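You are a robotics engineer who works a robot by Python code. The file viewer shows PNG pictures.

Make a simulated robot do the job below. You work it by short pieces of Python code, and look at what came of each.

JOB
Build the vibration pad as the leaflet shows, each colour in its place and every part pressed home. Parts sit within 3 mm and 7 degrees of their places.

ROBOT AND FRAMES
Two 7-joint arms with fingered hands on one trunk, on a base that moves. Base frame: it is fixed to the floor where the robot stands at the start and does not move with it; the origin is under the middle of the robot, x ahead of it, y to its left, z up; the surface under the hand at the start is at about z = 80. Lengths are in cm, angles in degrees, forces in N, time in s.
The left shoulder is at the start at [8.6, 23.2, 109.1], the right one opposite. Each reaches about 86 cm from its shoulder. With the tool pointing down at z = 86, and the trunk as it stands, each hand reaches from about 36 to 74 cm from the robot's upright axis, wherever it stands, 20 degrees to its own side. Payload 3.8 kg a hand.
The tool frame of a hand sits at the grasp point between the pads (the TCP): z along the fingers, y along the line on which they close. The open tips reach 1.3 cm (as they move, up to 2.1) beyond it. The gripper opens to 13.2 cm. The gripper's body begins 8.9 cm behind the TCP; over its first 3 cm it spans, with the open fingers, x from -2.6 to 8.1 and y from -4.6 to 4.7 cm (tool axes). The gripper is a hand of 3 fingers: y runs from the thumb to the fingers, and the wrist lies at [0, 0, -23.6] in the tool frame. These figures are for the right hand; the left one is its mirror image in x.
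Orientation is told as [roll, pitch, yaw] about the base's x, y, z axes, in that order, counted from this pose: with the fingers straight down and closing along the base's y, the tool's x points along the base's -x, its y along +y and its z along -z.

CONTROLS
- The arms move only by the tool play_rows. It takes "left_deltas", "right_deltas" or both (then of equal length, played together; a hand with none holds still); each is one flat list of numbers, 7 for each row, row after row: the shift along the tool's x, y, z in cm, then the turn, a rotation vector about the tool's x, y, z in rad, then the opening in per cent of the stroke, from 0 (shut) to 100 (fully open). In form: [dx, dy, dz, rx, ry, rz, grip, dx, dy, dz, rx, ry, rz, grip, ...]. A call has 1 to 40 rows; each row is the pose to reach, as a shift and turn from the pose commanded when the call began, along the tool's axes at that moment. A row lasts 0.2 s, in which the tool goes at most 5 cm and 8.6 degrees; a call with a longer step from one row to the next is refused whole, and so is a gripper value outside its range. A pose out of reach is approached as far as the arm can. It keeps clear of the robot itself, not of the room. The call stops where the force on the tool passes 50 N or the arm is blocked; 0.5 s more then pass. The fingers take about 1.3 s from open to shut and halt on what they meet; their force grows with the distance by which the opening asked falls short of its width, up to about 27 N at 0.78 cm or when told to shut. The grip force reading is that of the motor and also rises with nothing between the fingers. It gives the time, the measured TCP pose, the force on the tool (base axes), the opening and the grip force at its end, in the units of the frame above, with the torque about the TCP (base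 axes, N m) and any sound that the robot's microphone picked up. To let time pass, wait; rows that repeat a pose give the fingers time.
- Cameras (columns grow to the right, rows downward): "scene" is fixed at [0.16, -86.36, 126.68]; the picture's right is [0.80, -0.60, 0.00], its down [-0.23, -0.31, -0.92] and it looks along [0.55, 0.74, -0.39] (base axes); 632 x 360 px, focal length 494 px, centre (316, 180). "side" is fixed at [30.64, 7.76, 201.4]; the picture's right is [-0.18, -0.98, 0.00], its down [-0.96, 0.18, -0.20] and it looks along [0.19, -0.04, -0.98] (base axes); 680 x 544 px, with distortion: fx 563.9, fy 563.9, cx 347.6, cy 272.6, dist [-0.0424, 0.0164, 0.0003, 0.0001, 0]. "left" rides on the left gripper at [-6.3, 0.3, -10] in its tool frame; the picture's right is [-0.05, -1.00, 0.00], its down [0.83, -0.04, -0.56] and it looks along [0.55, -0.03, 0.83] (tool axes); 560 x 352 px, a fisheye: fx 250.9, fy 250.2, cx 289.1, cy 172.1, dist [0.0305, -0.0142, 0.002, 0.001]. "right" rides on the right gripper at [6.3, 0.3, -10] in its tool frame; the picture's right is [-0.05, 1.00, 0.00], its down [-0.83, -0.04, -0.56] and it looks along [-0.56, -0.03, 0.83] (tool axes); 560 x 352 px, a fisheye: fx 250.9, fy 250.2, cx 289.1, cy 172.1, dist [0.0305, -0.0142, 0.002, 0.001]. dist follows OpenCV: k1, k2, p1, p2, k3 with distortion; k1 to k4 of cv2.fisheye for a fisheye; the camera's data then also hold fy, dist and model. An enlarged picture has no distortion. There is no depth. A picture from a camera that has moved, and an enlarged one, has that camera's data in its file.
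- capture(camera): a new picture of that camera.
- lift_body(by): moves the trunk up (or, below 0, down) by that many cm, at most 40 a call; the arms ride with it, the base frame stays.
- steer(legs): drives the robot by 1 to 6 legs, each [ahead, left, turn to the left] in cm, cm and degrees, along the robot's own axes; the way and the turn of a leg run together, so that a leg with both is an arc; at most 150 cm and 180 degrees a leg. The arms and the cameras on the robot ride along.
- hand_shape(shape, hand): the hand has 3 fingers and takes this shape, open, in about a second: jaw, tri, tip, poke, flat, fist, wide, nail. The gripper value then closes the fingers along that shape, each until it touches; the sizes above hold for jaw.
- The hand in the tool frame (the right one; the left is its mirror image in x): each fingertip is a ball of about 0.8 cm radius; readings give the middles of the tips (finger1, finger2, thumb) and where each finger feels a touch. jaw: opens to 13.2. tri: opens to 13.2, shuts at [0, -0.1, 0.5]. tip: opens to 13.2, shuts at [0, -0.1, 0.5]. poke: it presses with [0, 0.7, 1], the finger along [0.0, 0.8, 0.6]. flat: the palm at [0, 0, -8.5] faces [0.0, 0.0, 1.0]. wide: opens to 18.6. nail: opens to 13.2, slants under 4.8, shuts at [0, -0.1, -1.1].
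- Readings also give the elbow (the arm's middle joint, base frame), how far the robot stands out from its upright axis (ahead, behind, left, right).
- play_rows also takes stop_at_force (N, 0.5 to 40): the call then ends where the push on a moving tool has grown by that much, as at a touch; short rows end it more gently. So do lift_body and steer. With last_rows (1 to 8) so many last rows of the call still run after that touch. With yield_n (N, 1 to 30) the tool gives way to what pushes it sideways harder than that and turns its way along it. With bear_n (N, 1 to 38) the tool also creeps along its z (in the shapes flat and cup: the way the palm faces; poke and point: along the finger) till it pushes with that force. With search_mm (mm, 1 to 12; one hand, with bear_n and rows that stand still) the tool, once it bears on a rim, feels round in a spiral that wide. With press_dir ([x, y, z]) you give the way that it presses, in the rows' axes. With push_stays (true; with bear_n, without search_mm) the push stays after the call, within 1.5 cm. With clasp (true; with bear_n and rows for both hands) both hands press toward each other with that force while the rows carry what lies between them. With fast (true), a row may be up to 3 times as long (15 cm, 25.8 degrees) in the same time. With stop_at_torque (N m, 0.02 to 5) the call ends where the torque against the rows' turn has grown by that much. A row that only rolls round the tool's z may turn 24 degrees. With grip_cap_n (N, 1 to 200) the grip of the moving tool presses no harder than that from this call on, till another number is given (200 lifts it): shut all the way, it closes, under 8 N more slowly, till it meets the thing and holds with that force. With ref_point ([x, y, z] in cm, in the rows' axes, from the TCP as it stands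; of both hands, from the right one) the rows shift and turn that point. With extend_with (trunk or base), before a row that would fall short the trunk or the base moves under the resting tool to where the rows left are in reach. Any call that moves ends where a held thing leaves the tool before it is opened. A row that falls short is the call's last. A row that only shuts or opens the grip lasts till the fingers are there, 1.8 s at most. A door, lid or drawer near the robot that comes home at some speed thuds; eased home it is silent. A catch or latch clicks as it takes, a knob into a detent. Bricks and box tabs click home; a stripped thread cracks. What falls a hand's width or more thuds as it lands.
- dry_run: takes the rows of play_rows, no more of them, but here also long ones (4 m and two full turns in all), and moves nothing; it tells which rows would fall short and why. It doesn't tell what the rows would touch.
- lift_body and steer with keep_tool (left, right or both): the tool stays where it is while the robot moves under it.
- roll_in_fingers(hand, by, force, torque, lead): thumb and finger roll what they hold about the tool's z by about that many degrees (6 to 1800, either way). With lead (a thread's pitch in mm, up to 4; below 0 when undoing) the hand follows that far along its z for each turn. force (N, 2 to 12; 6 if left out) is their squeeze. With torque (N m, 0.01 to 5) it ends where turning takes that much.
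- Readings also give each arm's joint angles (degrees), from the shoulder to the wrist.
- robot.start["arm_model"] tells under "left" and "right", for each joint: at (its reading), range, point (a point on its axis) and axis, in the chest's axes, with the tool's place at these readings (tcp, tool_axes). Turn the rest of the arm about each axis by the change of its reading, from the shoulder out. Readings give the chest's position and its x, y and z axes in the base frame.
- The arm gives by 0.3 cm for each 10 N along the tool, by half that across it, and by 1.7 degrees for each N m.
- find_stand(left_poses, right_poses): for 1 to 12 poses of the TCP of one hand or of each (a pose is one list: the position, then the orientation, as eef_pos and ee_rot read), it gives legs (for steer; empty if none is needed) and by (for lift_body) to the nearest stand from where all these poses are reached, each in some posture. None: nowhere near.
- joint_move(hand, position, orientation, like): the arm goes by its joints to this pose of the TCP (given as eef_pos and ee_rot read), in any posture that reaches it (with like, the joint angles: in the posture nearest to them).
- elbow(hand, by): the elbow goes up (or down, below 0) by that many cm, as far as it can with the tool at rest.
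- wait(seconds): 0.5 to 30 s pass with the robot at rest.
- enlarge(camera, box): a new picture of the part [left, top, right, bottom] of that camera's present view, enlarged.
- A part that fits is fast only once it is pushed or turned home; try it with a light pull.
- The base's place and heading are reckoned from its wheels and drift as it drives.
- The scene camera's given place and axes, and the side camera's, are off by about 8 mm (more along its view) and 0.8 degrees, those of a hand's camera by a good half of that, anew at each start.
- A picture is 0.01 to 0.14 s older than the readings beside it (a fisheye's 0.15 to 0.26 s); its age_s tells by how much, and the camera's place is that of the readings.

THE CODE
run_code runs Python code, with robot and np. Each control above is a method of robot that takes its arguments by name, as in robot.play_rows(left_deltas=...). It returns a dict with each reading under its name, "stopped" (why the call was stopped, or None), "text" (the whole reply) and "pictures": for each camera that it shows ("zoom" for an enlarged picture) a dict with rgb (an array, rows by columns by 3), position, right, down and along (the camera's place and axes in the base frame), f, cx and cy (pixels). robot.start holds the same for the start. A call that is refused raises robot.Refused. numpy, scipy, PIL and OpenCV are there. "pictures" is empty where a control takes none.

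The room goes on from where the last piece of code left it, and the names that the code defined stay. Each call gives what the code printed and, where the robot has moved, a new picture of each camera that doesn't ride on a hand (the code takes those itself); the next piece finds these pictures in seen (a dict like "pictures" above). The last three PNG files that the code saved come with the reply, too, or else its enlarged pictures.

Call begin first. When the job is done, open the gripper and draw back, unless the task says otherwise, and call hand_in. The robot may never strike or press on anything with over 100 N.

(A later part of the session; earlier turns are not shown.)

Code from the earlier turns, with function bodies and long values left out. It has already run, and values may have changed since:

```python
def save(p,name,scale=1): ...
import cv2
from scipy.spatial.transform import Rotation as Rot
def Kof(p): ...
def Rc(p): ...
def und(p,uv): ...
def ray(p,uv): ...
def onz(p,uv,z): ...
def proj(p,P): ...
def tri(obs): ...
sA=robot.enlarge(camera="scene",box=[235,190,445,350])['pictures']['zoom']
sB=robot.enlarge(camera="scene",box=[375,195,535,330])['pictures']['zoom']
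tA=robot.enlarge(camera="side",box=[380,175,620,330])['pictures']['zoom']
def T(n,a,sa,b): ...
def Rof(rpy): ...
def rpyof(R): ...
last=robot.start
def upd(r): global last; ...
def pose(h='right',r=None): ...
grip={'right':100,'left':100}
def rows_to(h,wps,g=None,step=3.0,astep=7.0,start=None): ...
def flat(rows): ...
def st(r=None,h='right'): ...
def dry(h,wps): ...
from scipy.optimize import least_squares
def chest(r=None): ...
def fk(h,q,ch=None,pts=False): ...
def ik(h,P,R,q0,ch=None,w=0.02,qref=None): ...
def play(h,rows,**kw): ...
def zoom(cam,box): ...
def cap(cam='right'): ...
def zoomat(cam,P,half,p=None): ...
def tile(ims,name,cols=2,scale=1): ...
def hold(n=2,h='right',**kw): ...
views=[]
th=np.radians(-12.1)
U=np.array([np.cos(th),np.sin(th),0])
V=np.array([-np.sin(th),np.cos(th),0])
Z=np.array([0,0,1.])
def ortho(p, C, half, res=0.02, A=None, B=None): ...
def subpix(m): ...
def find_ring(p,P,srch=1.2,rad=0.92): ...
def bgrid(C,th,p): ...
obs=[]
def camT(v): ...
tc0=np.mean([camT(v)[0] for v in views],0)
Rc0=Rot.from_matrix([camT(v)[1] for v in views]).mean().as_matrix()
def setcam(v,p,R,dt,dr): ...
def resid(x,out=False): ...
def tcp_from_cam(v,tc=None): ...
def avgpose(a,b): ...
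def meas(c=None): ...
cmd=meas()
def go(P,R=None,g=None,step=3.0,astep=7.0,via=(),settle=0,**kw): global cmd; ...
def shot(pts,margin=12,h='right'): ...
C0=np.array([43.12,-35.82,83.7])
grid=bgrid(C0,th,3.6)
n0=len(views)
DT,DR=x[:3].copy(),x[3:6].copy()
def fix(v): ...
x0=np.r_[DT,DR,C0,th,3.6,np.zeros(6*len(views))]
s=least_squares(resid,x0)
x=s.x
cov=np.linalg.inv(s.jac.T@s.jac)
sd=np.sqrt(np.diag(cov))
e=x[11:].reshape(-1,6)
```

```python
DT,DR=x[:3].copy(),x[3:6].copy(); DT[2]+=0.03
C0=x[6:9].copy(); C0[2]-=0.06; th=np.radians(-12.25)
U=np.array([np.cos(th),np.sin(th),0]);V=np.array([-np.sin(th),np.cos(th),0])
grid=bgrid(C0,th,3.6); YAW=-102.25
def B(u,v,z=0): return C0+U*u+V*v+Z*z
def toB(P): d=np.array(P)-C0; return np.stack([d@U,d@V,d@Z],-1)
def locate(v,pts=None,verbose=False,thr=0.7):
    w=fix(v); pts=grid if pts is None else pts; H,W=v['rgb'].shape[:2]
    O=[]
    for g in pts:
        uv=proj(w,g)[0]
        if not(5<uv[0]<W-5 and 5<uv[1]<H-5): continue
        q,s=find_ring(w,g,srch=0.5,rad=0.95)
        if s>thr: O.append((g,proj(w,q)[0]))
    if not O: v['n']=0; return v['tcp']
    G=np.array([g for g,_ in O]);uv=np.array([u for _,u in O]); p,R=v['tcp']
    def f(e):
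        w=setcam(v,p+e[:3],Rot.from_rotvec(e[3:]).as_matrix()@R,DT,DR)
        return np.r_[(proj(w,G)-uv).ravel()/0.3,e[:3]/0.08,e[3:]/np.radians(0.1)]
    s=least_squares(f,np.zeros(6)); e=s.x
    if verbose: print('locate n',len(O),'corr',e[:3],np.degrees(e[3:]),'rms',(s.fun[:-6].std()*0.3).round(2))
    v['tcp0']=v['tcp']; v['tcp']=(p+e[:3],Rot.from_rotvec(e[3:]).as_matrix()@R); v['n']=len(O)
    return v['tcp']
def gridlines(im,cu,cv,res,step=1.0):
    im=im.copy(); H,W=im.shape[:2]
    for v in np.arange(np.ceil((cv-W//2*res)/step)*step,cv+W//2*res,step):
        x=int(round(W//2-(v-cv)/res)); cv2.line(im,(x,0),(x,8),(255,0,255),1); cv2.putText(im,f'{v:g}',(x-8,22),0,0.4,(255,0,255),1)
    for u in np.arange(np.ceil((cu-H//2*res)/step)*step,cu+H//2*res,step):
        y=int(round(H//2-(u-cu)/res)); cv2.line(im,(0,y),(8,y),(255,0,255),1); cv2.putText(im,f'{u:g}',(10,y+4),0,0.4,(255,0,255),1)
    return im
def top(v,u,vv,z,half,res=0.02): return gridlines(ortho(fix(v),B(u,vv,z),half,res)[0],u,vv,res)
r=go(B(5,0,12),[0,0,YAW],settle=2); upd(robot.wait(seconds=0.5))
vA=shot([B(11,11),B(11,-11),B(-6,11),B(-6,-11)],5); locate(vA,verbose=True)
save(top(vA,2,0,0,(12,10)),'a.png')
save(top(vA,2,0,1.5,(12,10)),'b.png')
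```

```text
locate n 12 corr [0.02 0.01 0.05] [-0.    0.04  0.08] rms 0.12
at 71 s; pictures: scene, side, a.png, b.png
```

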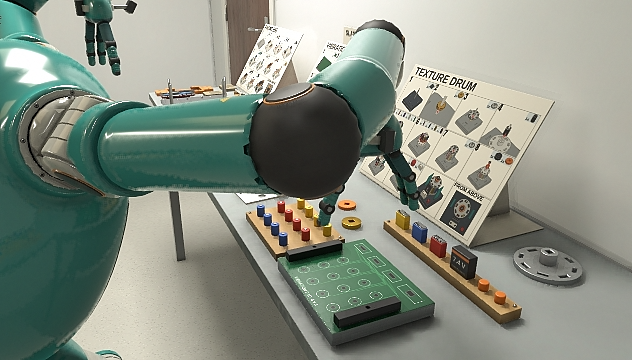

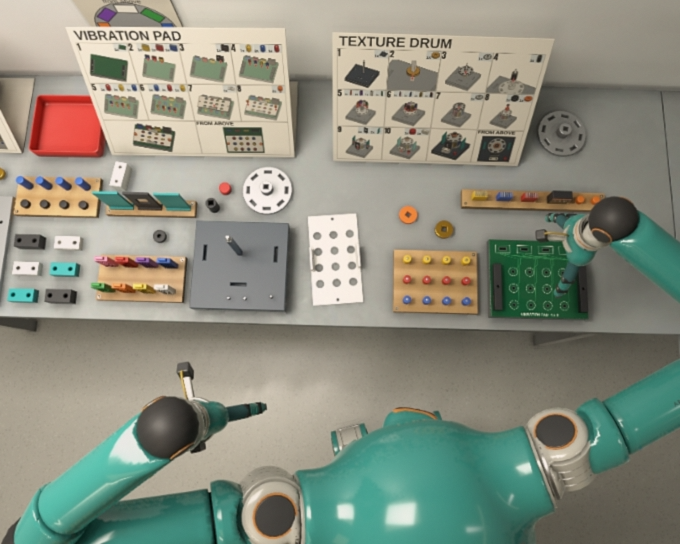

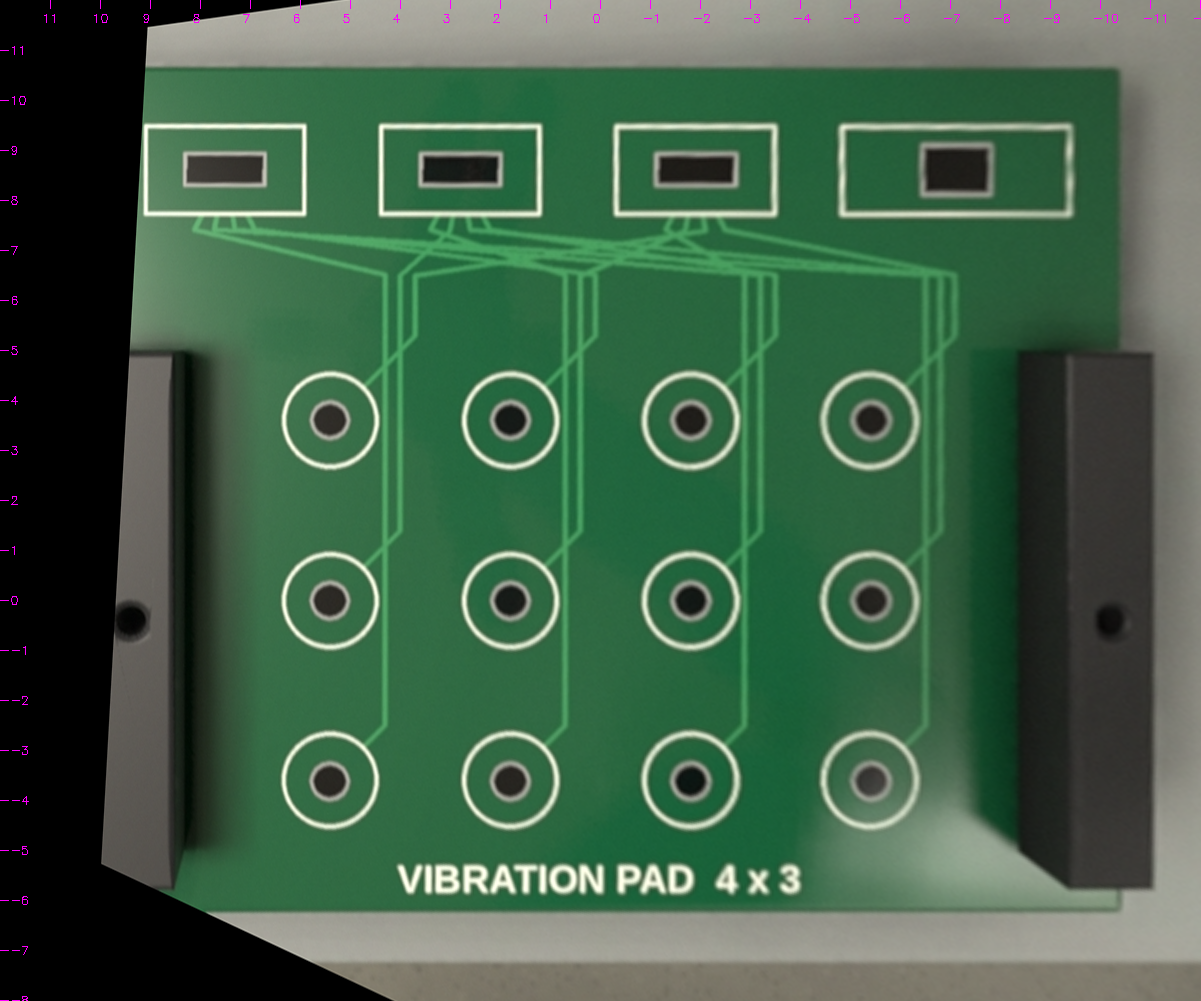

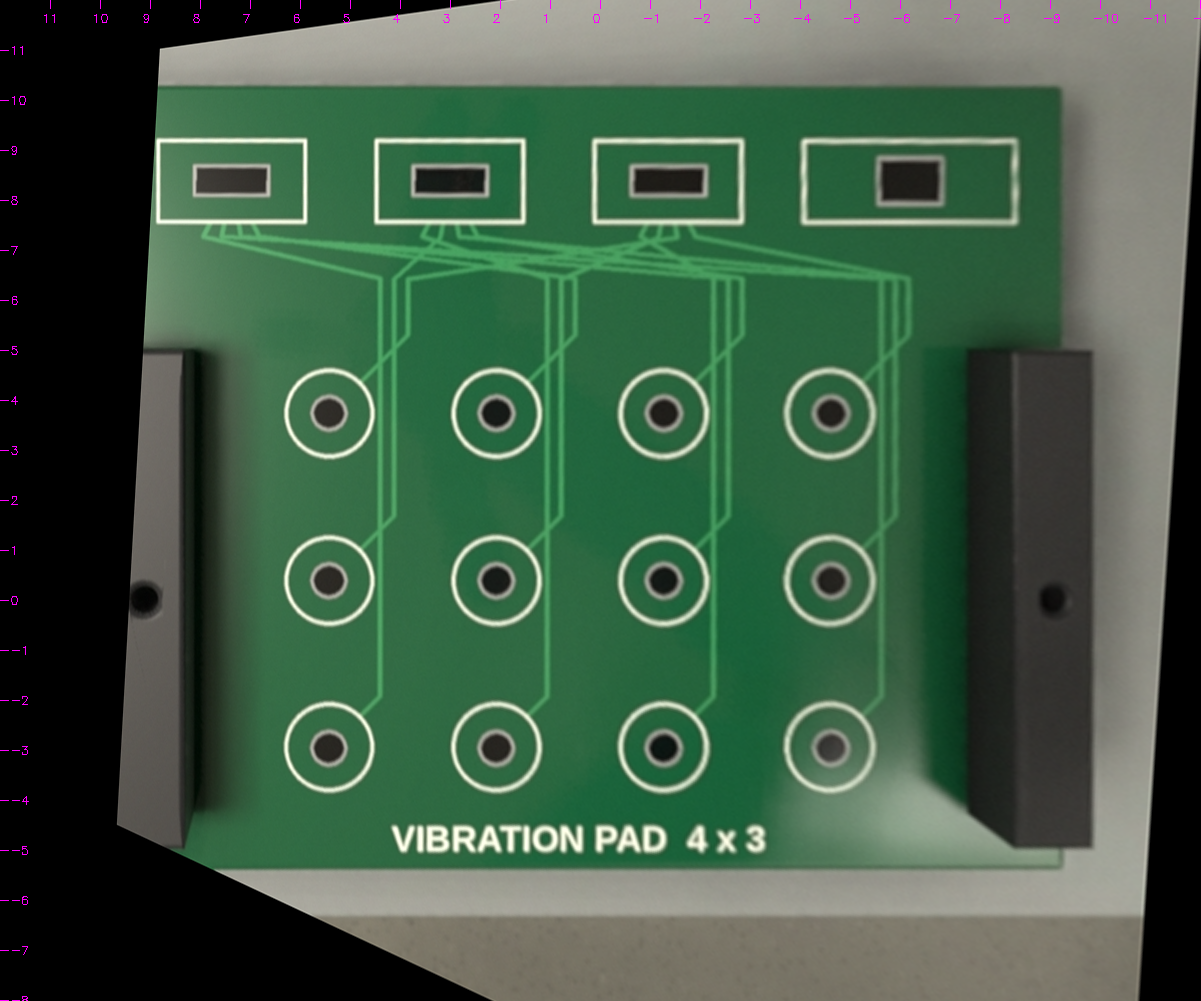

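```python
SL=[7.5,2.8,-1.9,-7.12]; SU=8.61
rv=[]
for (u,v,z) in [(19,3,13),(19,-7,13),(19,-16,13),(14,-7,13)]:
    r=go(B(u,v,z),[0,0,YAW],g=60,settle=2); upd(robot.wait(seconds=0.5))
    w=shot([B(24,v+7,3),B(24,v-7,0),B(16,v+7,3),B(16,v-7,0)],5); rv.append(w); print(toB(w['tcp'][0]),r['right_joint angles'])
tile(rv,'a.png',2,1.1)
tile([top(w,20.5,-5,3.0,(15,3),0.025) for w in rv],'b.png',1)
```

```text
[19.05  3.   12.93] [97.9, 77.7, -49.2, 82.4, 91.7, -106.2, 40.9]
[19.27 -7.17 12.91] [92.1, 86.5, -47.0, 76.5, 92.4, -104.5, 26.3]
[ 18.85 -16.02  13.02] [89.2, 91.6, -47.6, 66.7, 92.7, -103.0, 11.6]
[14.07 -6.99 12.96] [87.8, 96.6, -47.6, 91.5, 100.2, -99.8, 32.7]
at 79 s; pictures: scene, side, a.png, b.png
```

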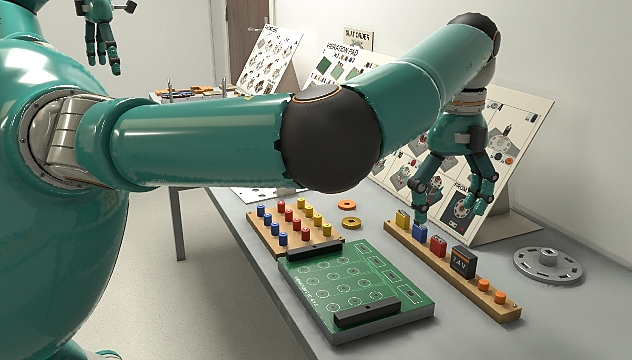

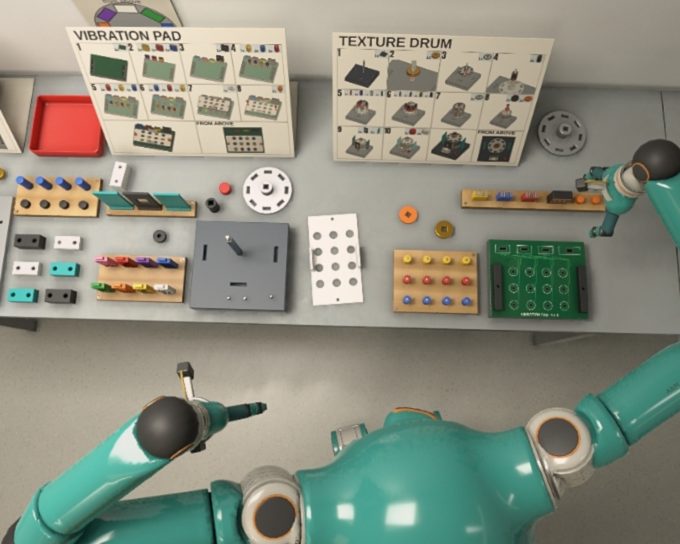

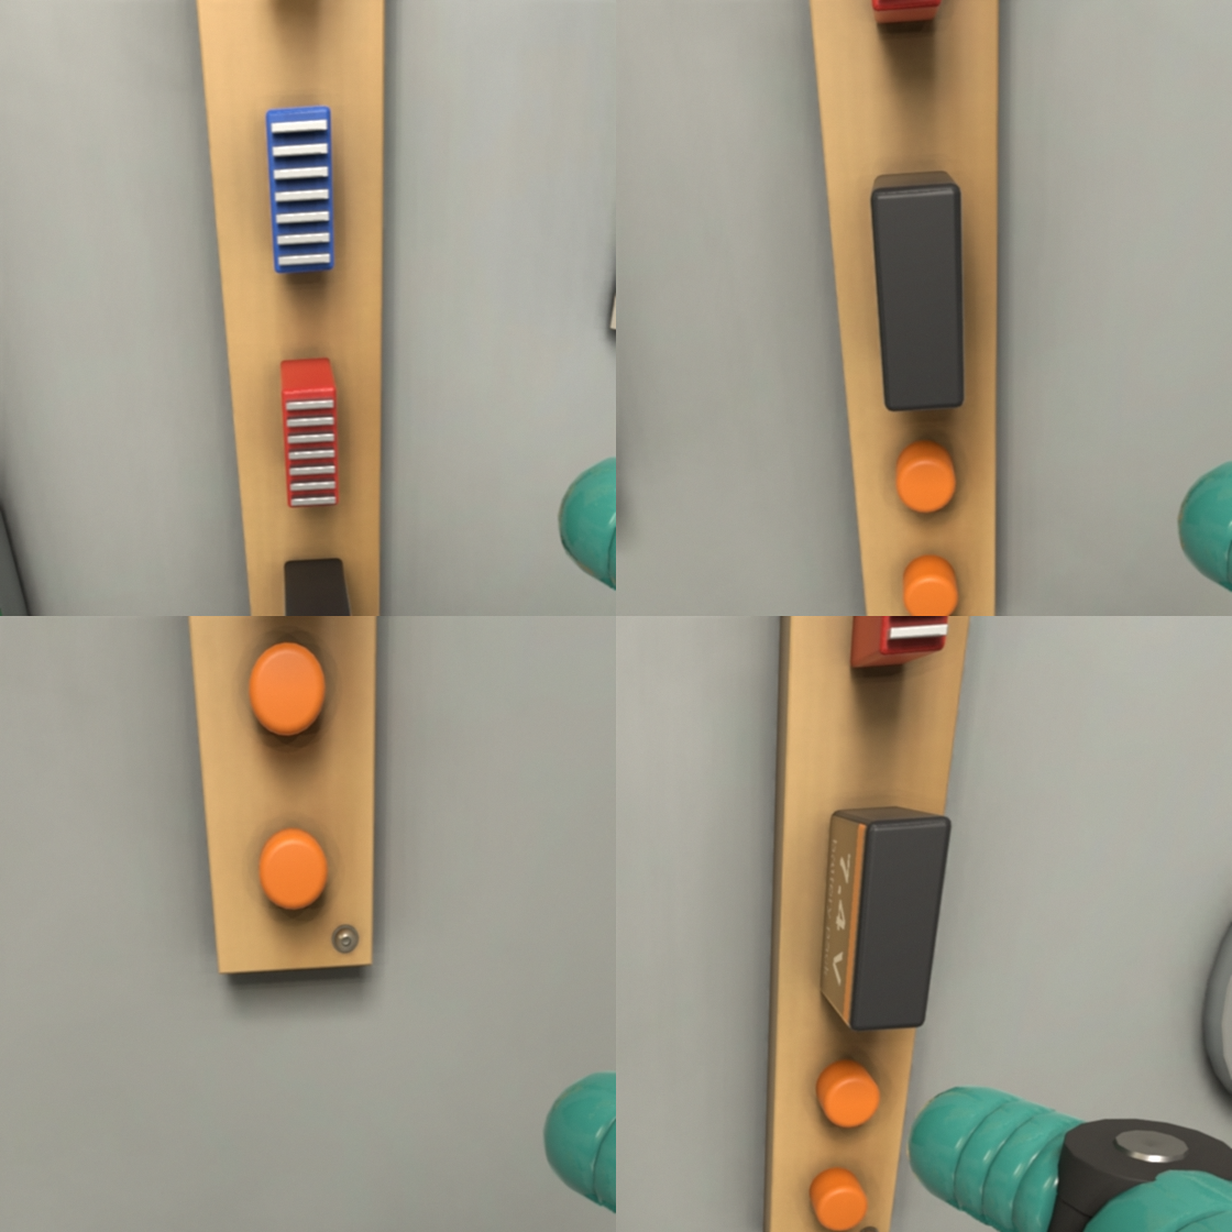

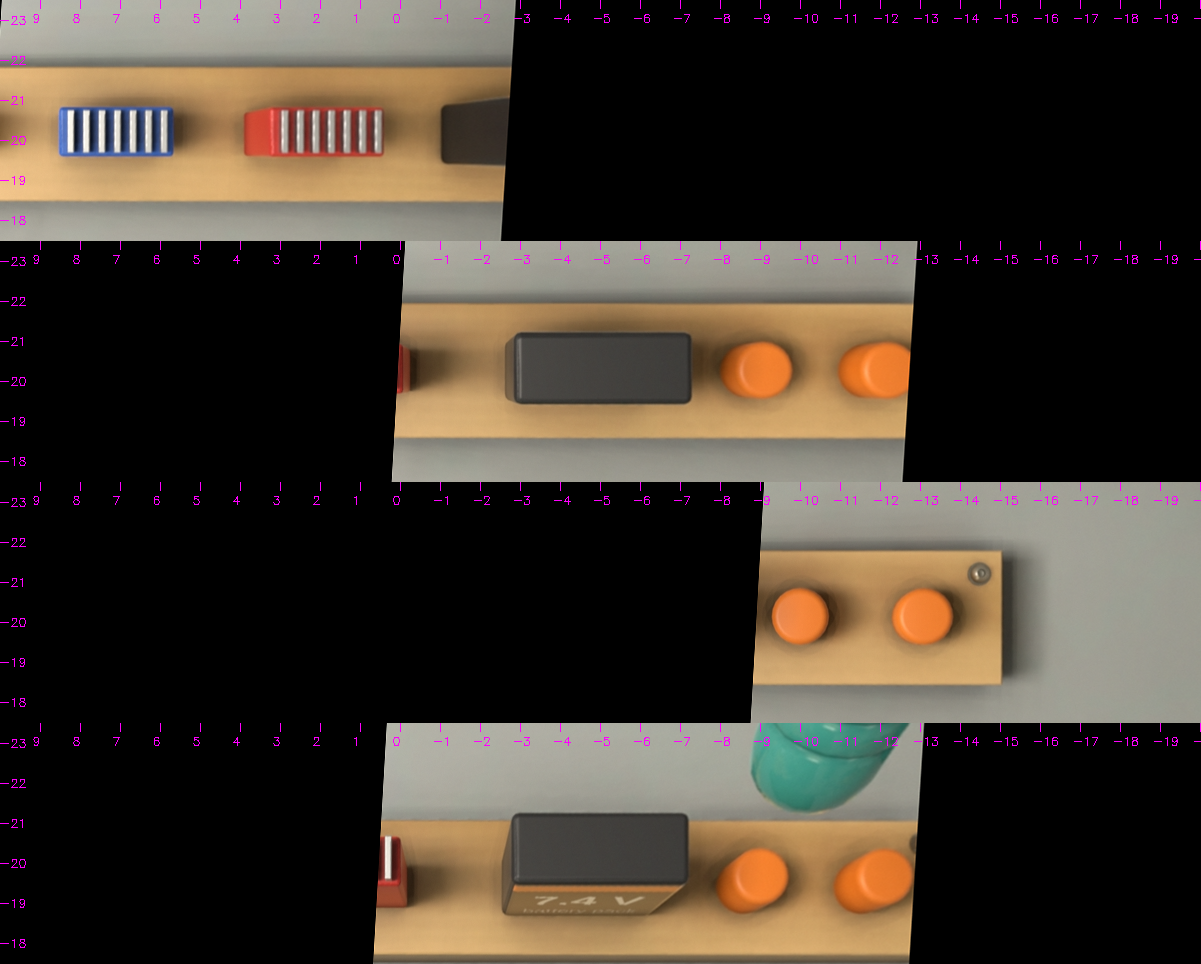

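```python
FC={}
def fixc(p,name):
    e=FC[name]; w=dict(p); w['position']=np.array(p['position'])+e[:3]
    w['right'],w['down'],w['along']=(Rot.from_rotvec(e[3:]).as_matrix()@Rc(p)).T; return w
G0=bgrid(np.array([42.67,-36.15,81.87]),np.radians(-12.1),3.6)
for name,box in (('scene',[270,235,440,340]),('side',[480,232,595,325])):
    z=zoom(name,box); O=[]
    for g0,g in zip(G0,grid):
        q,s=find_ring(z,g0,srch=1.3,rad=0.95)
        if s>0.4: O.append((g,proj(z,q)[0]))
    G=np.array([g for g,_ in O]);uv=np.array([u for _,u in O])
    def f(e):
        FC[name]=e; return np.r_[(proj(fixc(z,name),G)-uv).ravel()/0.2,e[:3]/0.9,e[3:]/np.radians(0.8)]
    s=least_squares(f,np.zeros(6)); FC[name]=s.x; print(name,len(O),s.x[:3],np.degrees(s.x[3:]),s.fun[:-6].std()*0.2)
sA2,sB2,tA2=fixc(sA,'scene'),fixc(sB,'scene'),fixc(tA,'side')
def T(n,a,sa,b): 
    P,e=tri([(sa,np.array(a)/1.8),(tA2,b)]);print(n,toB(P),e)
T('slot1',(661,236),sA2,(345,262));T('railL',(464,229),sA2,(331,368));T('railR',(681,475),sA2,(573,375))
T('Y1',(410,34),sA2,(77,290));T('Y4',(517,139),sA2,(243,293));T('B1',(247,63),sA2,(76,404));T('B4',(338,175),sA2,(244,408))
T('pin1',(708,414),sB2,(566,123));T('pin2',(786,472),sB2,(611,124));T('drvY',(320,84),sB2,(285,107));T('drvR',(491,208),sB2,(427,110));T('bat',(616,272),sB2,(514,110))
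def front(p,u,v,z,half,res=0.02):  # elevation on plane u=const, right=-V, up=Z
    return gridlines(ortho(p,B(u,v,z),half,res,A=-V,B=-Z)[0],z,v,res)
tile([front(sB2,19.65,5,1,(10,3)),front(sB2,19.5,-7,1,(10,3)),front(sB2,20.3,-7,1,(10,3))],'a.png',1)
save(gridlines(ortho(tA2,B(20.3,0,2),(16,3),0.025)[0],20.3,0,0.025),'b.png')
```

```text
scene 12 [0.64 0.45 0.33] [-0.14 -0.57 -0.15] 0.07951867959501893
side 12 [-0.05  0.29  0.02] [ 0.12 -0.03 -0.11] 0.12287061354058525
slot1 [8.64 7.51 0.03] [0.02 0.02]
railL [-0.01  9.2   1.49] [0.03 0.03]
railR [-0.02 -9.04  1.45] [0. 0.]
Y1 [ 5.56 28.37  1.43] [0. 0.]
Y4 [ 5.63 15.74  1.45] [0.04 0.04]
B1 [-3.22 28.39  1.44] [0. 0.]
B4 [-3.2  15.79  1.46] [0.01 0.01]
pin1 [20.2  -9.92  0.79] [0.06 0.06]
pin2 [ 20.18 -13.41   0.84] [0.05 0.05]
drvY [20.23 12.5   2.51] [0.04 0.04]
drvR [20.26  1.54  2.5 ] [0.05 0.05]
bat [20.25 -4.92  3.33] [0.06 0.06]
at 79 s; pictures: a.png, b.png
```

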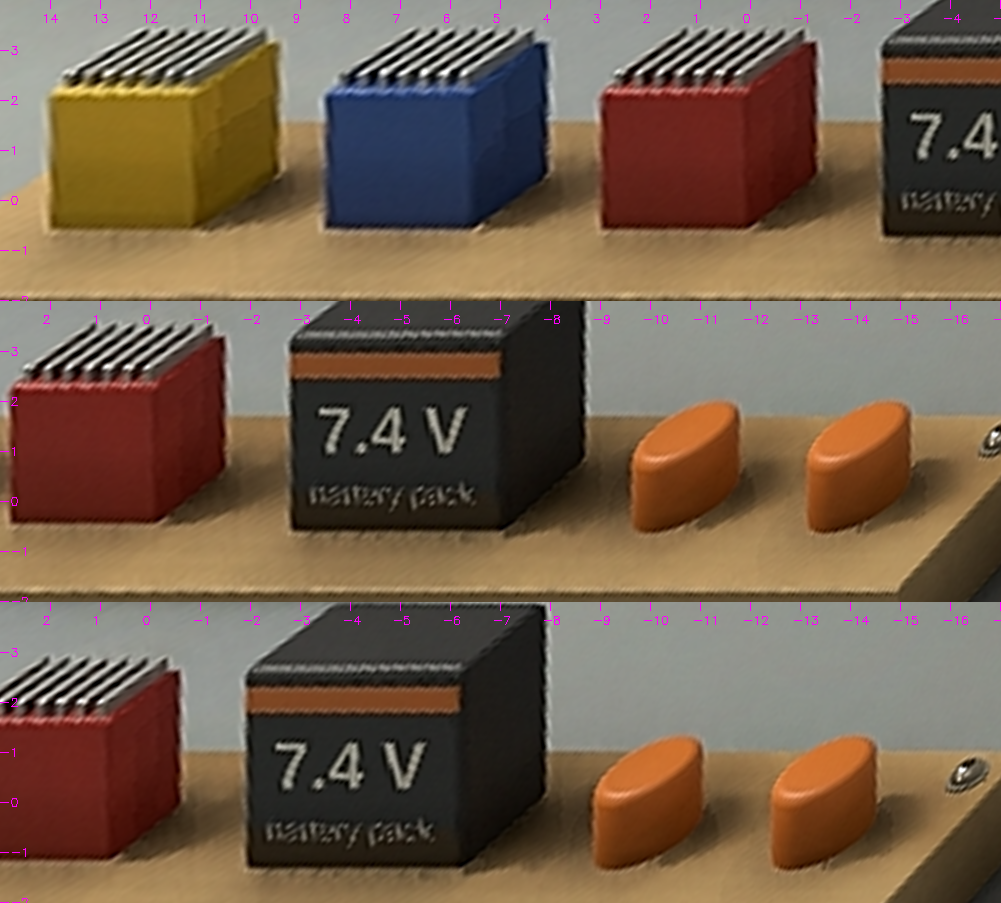

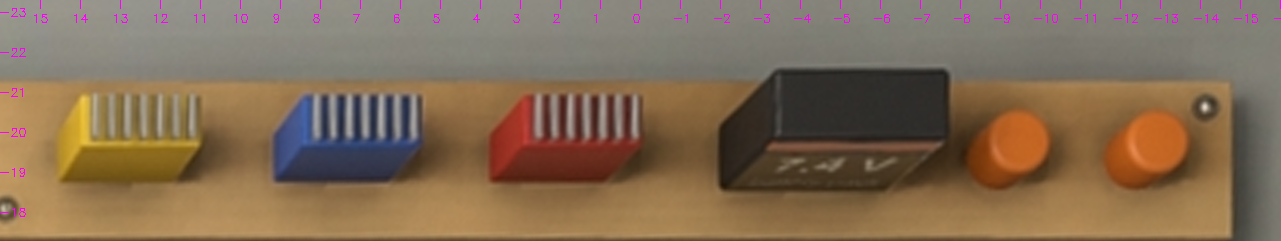

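```python
def rest(t=0.5): return upd(robot.wait(seconds=t))
def nudge(d,dR=None,settle=2,**kw):
    R=cmd[1] if dR is None else dR@cmd[1]
    return go(cmd[0]+d,R,settle=settle,**kw)
def rerr(Ra,Rb): return np.degrees(Rot.from_matrix(Ra@Rb.T).as_rotvec())
r=go(B(0,0,7),[0,0,YAW],g=25,settle=2); rest()
for d in [(0,0,0),(0.1,0,0),(0.1,0,0),(-0.1,0,0),(-0.1,0,0),(0,0.1,0),(0,-0.1,0),(0,0,-1),(0,0,-1),(0,0,2)]:
    r=nudge(U*d[0]+V*d[1]+Z*d[2]); rest(); w=shot(grid,15); p,R=locate(w)
    print(d,toB(cmd[0]),toB(p)-toB(cmd[0]),rerr(R,cmd[1]),w['n'],'read-err',toB(w['tcp0'][0])-toB(p))
save(w,'a.png')
```

```text
(0, 0, 0) [0. 0. 7.] [ 0.02  0.   -0.12] [ 0.07 -0.23  0.17] 7 read-err [-0.02  0.05  0.15]
(0.1, 0, 0) [ 0.1 -0.   7. ] [ 0.   -0.04 -0.12] [ 0.08 -0.25  0.17] 7 read-err [ 0.03 -0.01  0.03]
(0.1, 0, 0) [ 0.2 -0.   7. ] [-0.   -0.08 -0.13] [ 0.06 -0.18  0.18] 6 read-err [0.06 0.05 0.  ]
(-0.1, 0, 0) [ 0.1 -0.   7. ] [-0.   -0.04 -0.23] [ 0.07 -0.25  0.16] 7 read-err [ 0.1  -0.05  0.06]
(-0.1, 0, 0) [0. 0. 7.] [ 0.01 -0.01 -0.23] [ 0.08 -0.25  0.16] 7 read-err [0.03 0.   0.03]
(0, 0.1, 0) [0.  0.1 7. ] [ 0.01 -0.1  -0.23] [ 0.08 -0.25  0.17] 7 read-err [0.03 0.   0.03]
(0, -0.1, 0) [0. 0. 7.] [-0.04 -0.08 -0.12] [ 0.03 -0.24  0.17] 3 read-err [ 0.   -0.04 -0.09]
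(0, 0, -1) [0. 0. 6.] [ 0.09 -0.13 -0.19] [ 0.05 -0.15  0.17] 5 read-err [-0.01  0.1   0.02]
(0, 0, -1) [0. 0. 5.] [ 0.04 -0.16 -0.18] [ 0.07 -0.22  0.15] 5 read-err [ 0.05  0.02 -0.03]
(0, 0, 2) [0. 0. 7.] [-0.05 -0.19 -0.1 ] [ 0.07 -0.23  0.16] 7 read-err [ 0.08 -0.   -0.02]
at 93 s; pictures: scene, side, a.png
```

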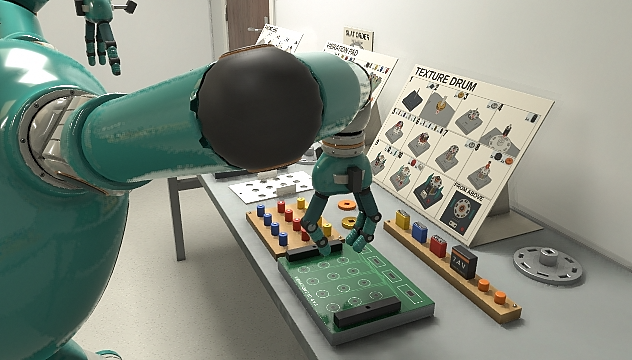

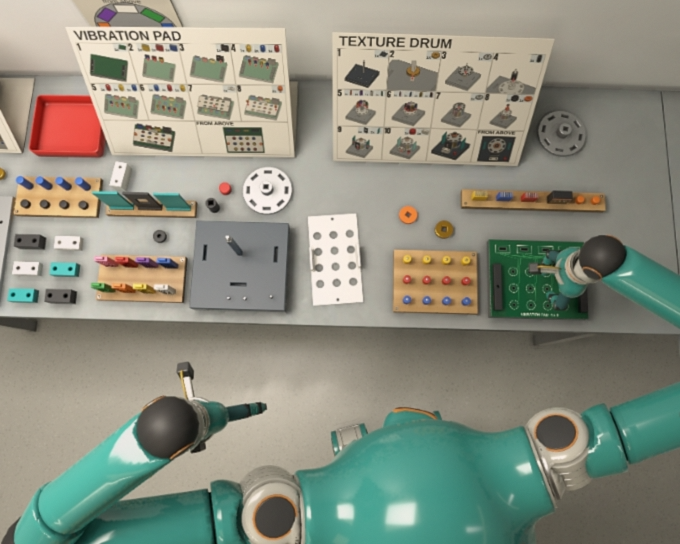

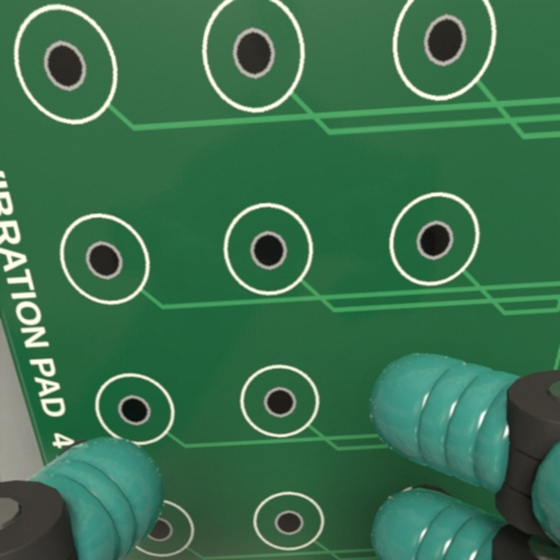

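```python
def draw(v,polys,scale=1.5,col=(255,0,255)):
    w=fix(v) if 'tcp' in v else v
    im=cv2.resize(v['rgb'],None,fx=scale,fy=scale,interpolation=cv2.INTER_CUBIC)
    for P in polys:
        uv=(proj(w,P)*scale-0.5)
        cv2.polylines(im,[np.round(uv*16).astype(np.int32)],False,col,1,cv2.LINE_AA,4)
    return im
aa=np.linspace(0,2*np.pi,49)
def circ(C,r,A=None,Bv=None): 
    A=U if A is None else A; Bv=V if Bv is None else Bv
    return C+r*(np.cos(aa)[:,None]*A+np.sin(aa)[:,None]*Bv)
def ball(v,C,r):
    d=C-fix(v)['position']; d/=np.linalg.norm(d); a=np.cross(d,[0.3,1,0.1]);a/=np.linalg.norm(a); return circ(C,r,a,np.cross(d,a))
def tips(v): p,R=v['tcp']; return [ball(v,p+R@np.array(t),0.8) for t in last['right_fingertips']]
def box(C,du,dv,h,A=None,Bv=None,Zv=None):
    A=U if A is None else A; Bv=V if Bv is None else Bv; Zv=Z if Zv is None else Zv
    c=[C+A*du/2*a+Bv*dv/2*b for a,b in [(1,1),(1,-1),(-1,-1),(-1,1),(1,1)]]; c=np.array(c)
    return [c,c+Zv*h]+[np.array([q,q+Zv*h]) for q in c[:4]]
def toolshot(half=55,dz=1.0):
    p,R=pose(); return shot([p+R@np.array([0,0,dz])],half) 
w=toolshot(70); a=draw(w,tips(w))
r=go(B(20.22,7.05,5.5),[0,0,YAW],via=[(B(5,2,8),None)],g=28,settle=2); rest(); st()
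w=toolshot(70,2); print(toB(w['tcp'][0]))
b=draw(w,tips(w)+box(B(20.22,7.05,-0.55),1.2,2.8,2.8)+box(B(20.22,1.55,-0.55),1.2,2.8,2.8)+box(B(20.22,12.55,-0.55),1.2,2.8,2.8))
tile([a,b],'a.png')
```

```text
t=95.8 pos=[64.2, -33.42, 87.64] rot=[0.2, 0.0, -102.2] F=[1.3, 1.2, -0.2] open=3.73 gf=0.1 stopped=None
[20.11  6.92  5.19]
at 96 s; pictures: scene, side, a.png
```

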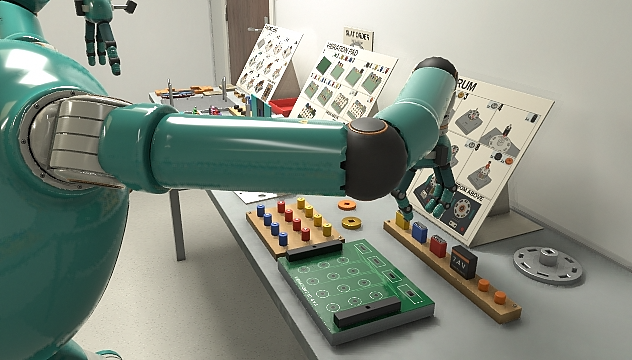

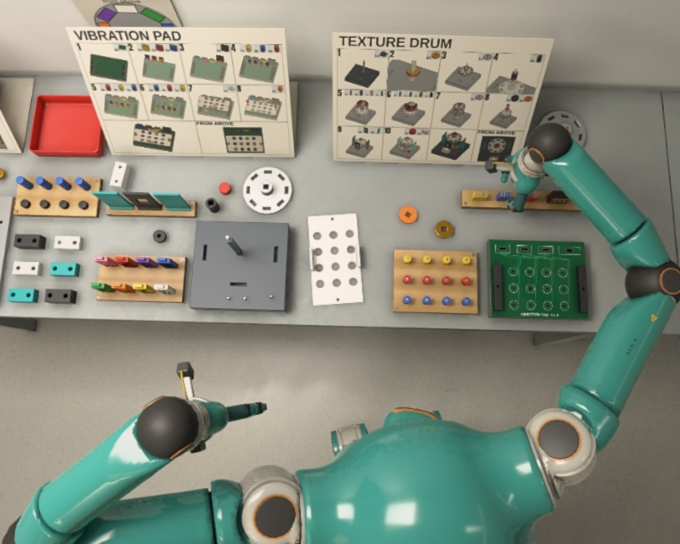

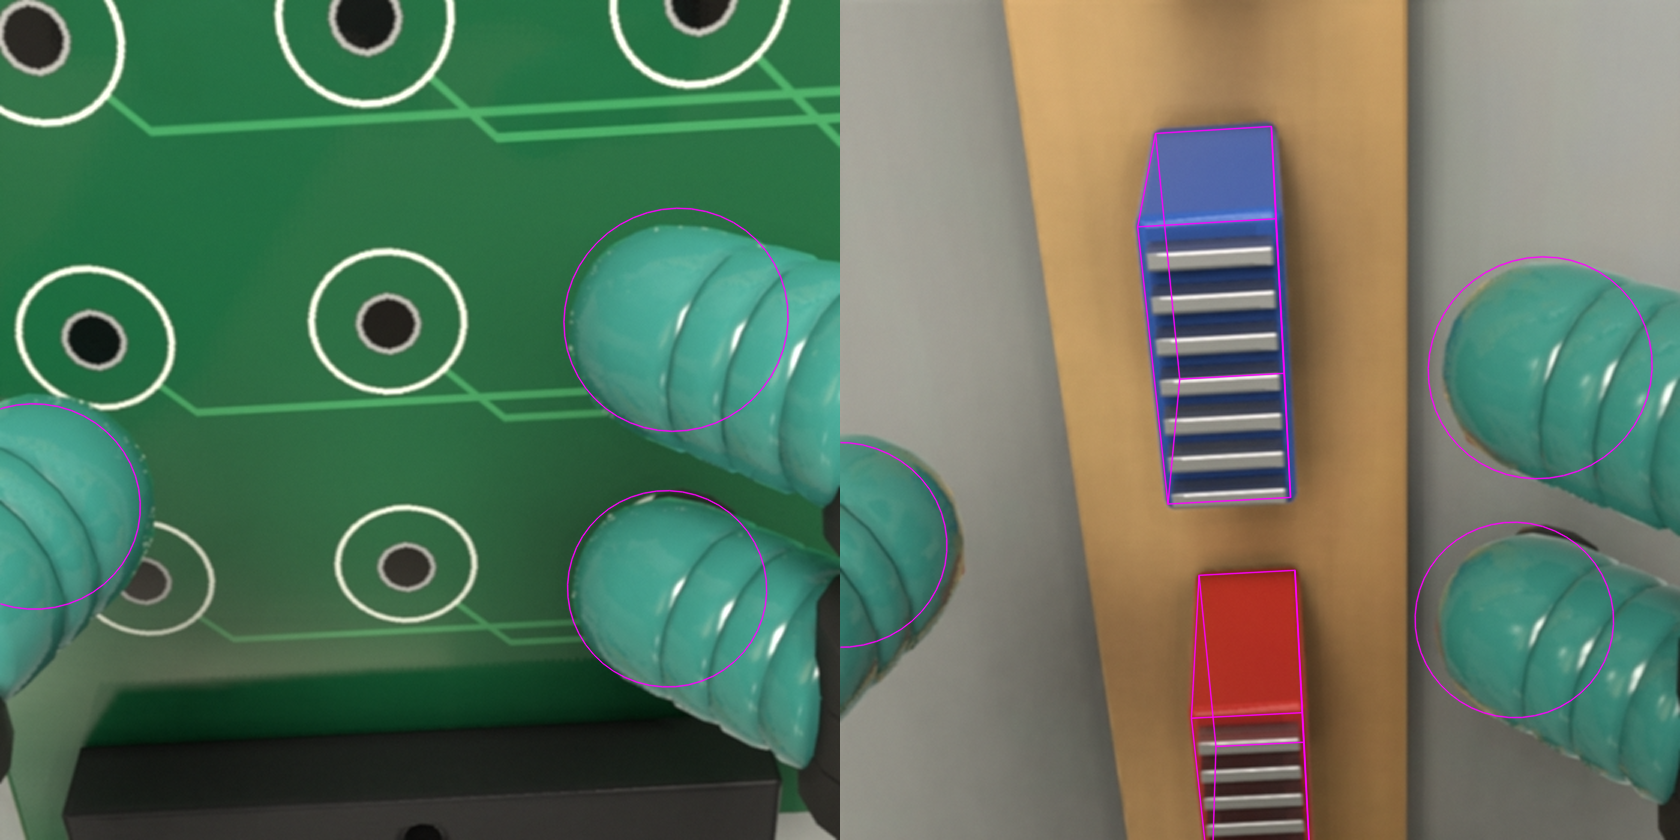

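```python
RY=Rof([0,0,YAW])
def servo(P,R=None,tol=0.09,n=3,mfun=None,verbose=True):
    R=RY if R is None else R
    for i in range(n+1):
        p,Rm=(mfun or meas)()
        d=P-p; a=rerr(R,Rm)
        if verbose: print('  servo err',np.array([d@U,d@V,d[2]]),a)
        if (np.abs([d@U,d@V]).max()<tol and abs(d[2])<2*tol and np.abs(a).max()<0.5) or i==n: return p,Rm
        nudge(d,Rot.from_rotvec(np.radians(a)*(np.abs(a)>0.25)).as_matrix()); rest()
def fin(r=None):
    r=r or last
    print('  tips',r['right_fingertips'],[l for l in r['text'].split('\n') if any(k in l for k in('touch','sound','heard','click','stopped','search','felt'))])
go(B(20.22,7.05,2.3),RY,step=1.5,settle=2,stop_at_force=6); rest(); st()
servo(B(20.22,7.05,1.85))
w=toolshot(60,1); a=draw(w,tips(w)+box(B(20.22,7.05,-0.55),1.2,2.8,2.8)); print(toB(w['tcp'][0]))
grip['right']=0; r=hold(2,grip_cap_n=12); print(r['text'])
w=toolshot(60,1); b=draw(w,tips(w)+box(B(20.22,7.05,-0.55),1.2,2.8,2.8)); tile([a,b],'a.png')
```

```text
t=98.2 pos=[64.18, -33.45, 84.73] rot=[0.2, 0.1, -102.1] F=[0.3, -0.9, -0.1] open=3.73 gf=0.2 stopped=None
  servo err [ 0.22  0.23 -0.42] [-0.05  0.22 -0.13]
  servo err [-0.24 -0.09  0.02] [ 0.01  0.24 -0.12]
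  servo err [-0.08  0.01 -0.02] [ 0.02  0.29 -0.13]
[20.3   7.04  1.87]
time: 102.4
left_eef_pos: [29.92, 30.09, 108.11]
left_ee_rot: [0.0, 0.0, 0.0]
left_ft_force: [0.2, 0.1, 0.0]
left_mean force: [-0.03, -0.1, -0.07]
left_wrist_torque: [-0.01, 0.03, 0.02]
left_opening: 13.21
left_finger_force: 0.2
left_shape: jaw
left_fingertips: [[-1.28, 7.39, 0.5], [1.27, 7.42, 0.51], [-0.01, -7.57, 0.41]]
left_joint angles: [125.5, 113.8, -44.8, 136.6, -37.1, 111.2, -24.1]
left_elbow: [17.04, 53.83, 118.72]
right_eef_pos: [64.43, -33.29, 84.35]
right_ee_rot: [0.3, 0.0, -102.1]
right_ft_force: [0.0, -0.2, 0.1]
right_mean force: [-0.03, 0.09, -0.11]
right_wrist_torque: [0.03, 0.02, 0.02]
right_opening: 0.88
right_finger_force: 11.8
right_shape: jaw
right_fingertips: [[1.19, 1.3, 0.5], [-1.17, 1.41, 0.5], [0.0, -1.23, 0.46]]
right_touch: [[1.04, 0.75, 0.55], [-1.17, 0.79, 0.51], [-0.06, -0.47, 0.41]]
right_joint angles: [90.2, 70.5, -53.5, 82.6, 86.0, -94.6, 44.3]
right_elbow: [37.47, -46.42, 105.98]
right joints allow a turn about the tool's z of: [130.0, -210.0]
trunk travel left (down, up): [-37.6, 10.6]
robot x, y, heading: [6.22, -0.19, -0.3]
stands out: [64.0, 28.0, 60.9, 53.4]
chest position: [10.29, -0.09, 107.27]
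chest axes: [[0.8922, 0.0006, -0.4517], [-0.0006, 1.0, 0.0], [0.4517, 0.0003, 0.8922]]
at 102 s; pictures: scene, side, a.png
```

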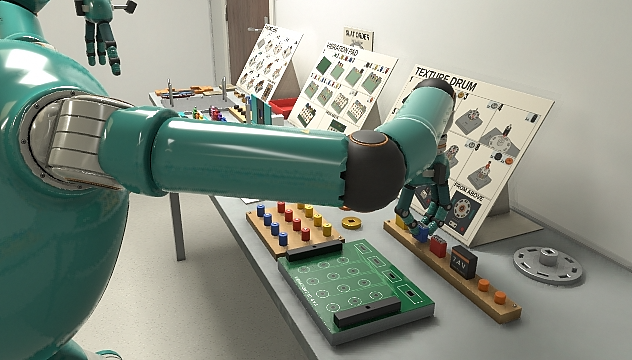

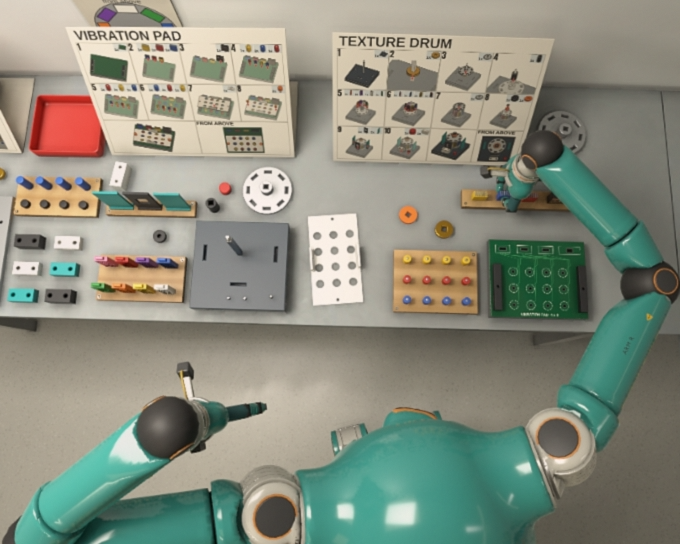

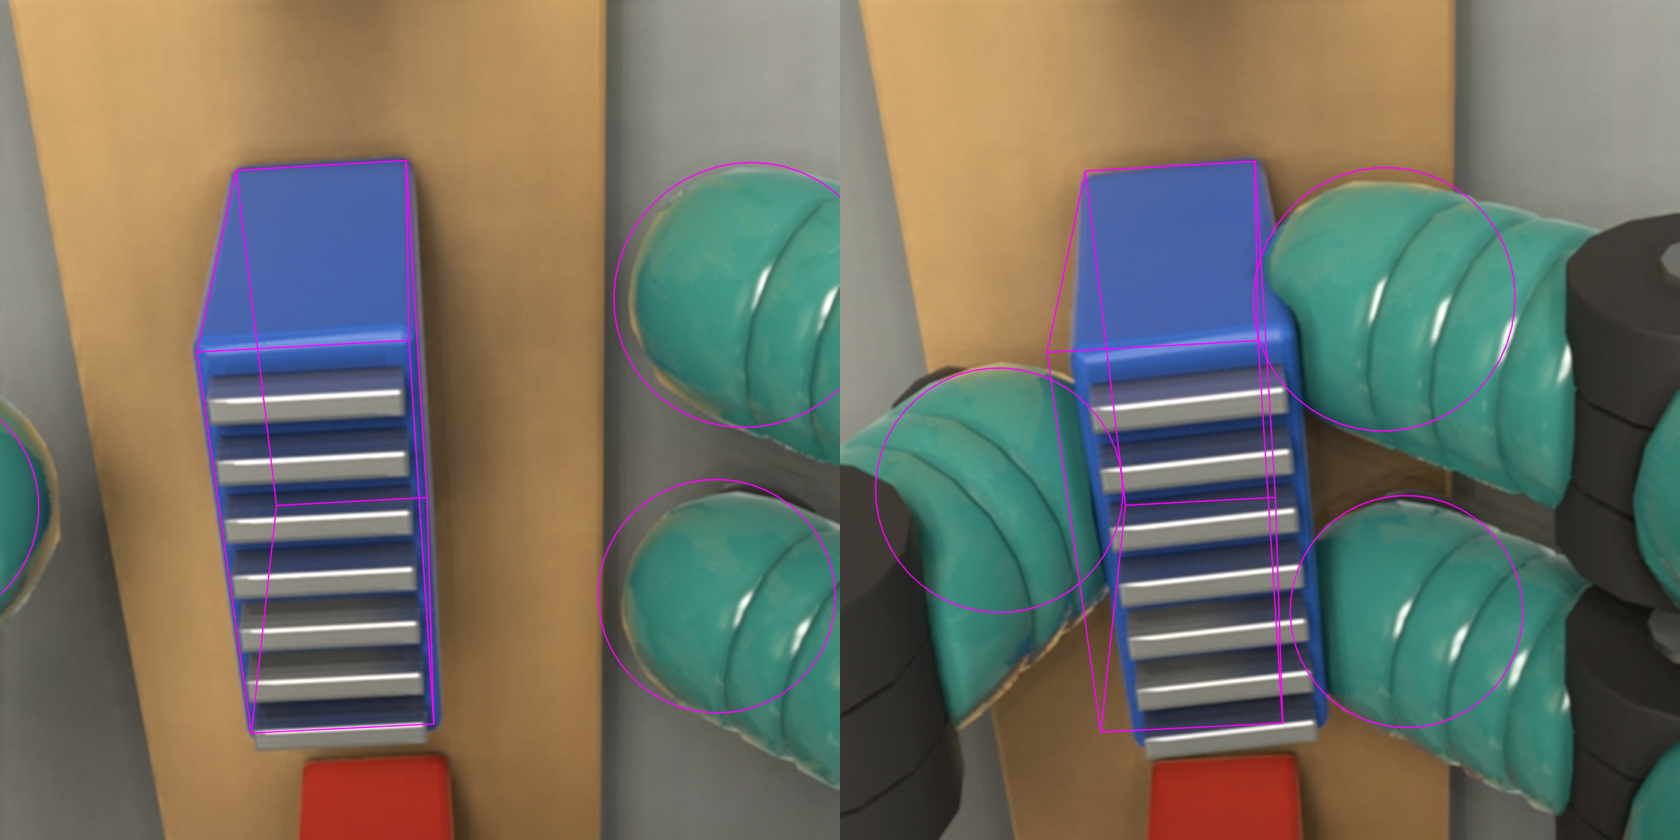

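```python
GY=0.13
grip['right']=18; r=hold(2); rest()
servo(B(20.22-GY,7.05,1.85),tol=0.06)
w=toolshot(60,1); a=draw(w,tips(w)+box(B(20.22,7.05,-0.55),1.2,2.8,2.8)); print(toB(w['tcp'][0]))
grip['right']=0; r=hold(2,grip_cap_n=12); st(); print(r['right_touch'])
w=toolshot(60,1); b=draw(w,tips(w)+box(B(20.22,7.05,-0.55),1.2,2.8,2.8)); tile([a,b],'a.png')
```

```text
servo err [-0.2  -0.01 -0.05] [ 0.02  0.29 -0.13]
  servo err [-0.01 -0.07  0.  ] [ 0.01  0.19 -0.11]
  servo err [-0.01 -0.07 -0.  ] [ 0.01  0.2  -0.11]
  servo err [ 0.01  0.01 -0.01] [ 0.06  0.19 -0.1 ]
[20.08  7.04  1.86]
t=109.2 pos=[64.22, -33.28, 84.32] rot=[0.3, 0.0, -102.1] F=[0.1, -0.1, -0.8] open=0.82 gf=11.9 stopped=None
[[1.16, 0.84, 0.49], [-1.17, 0.78, 0.58], [0.03, -0.43, 0.42]]
at 109 s; pictures: scene, side, a.png
```

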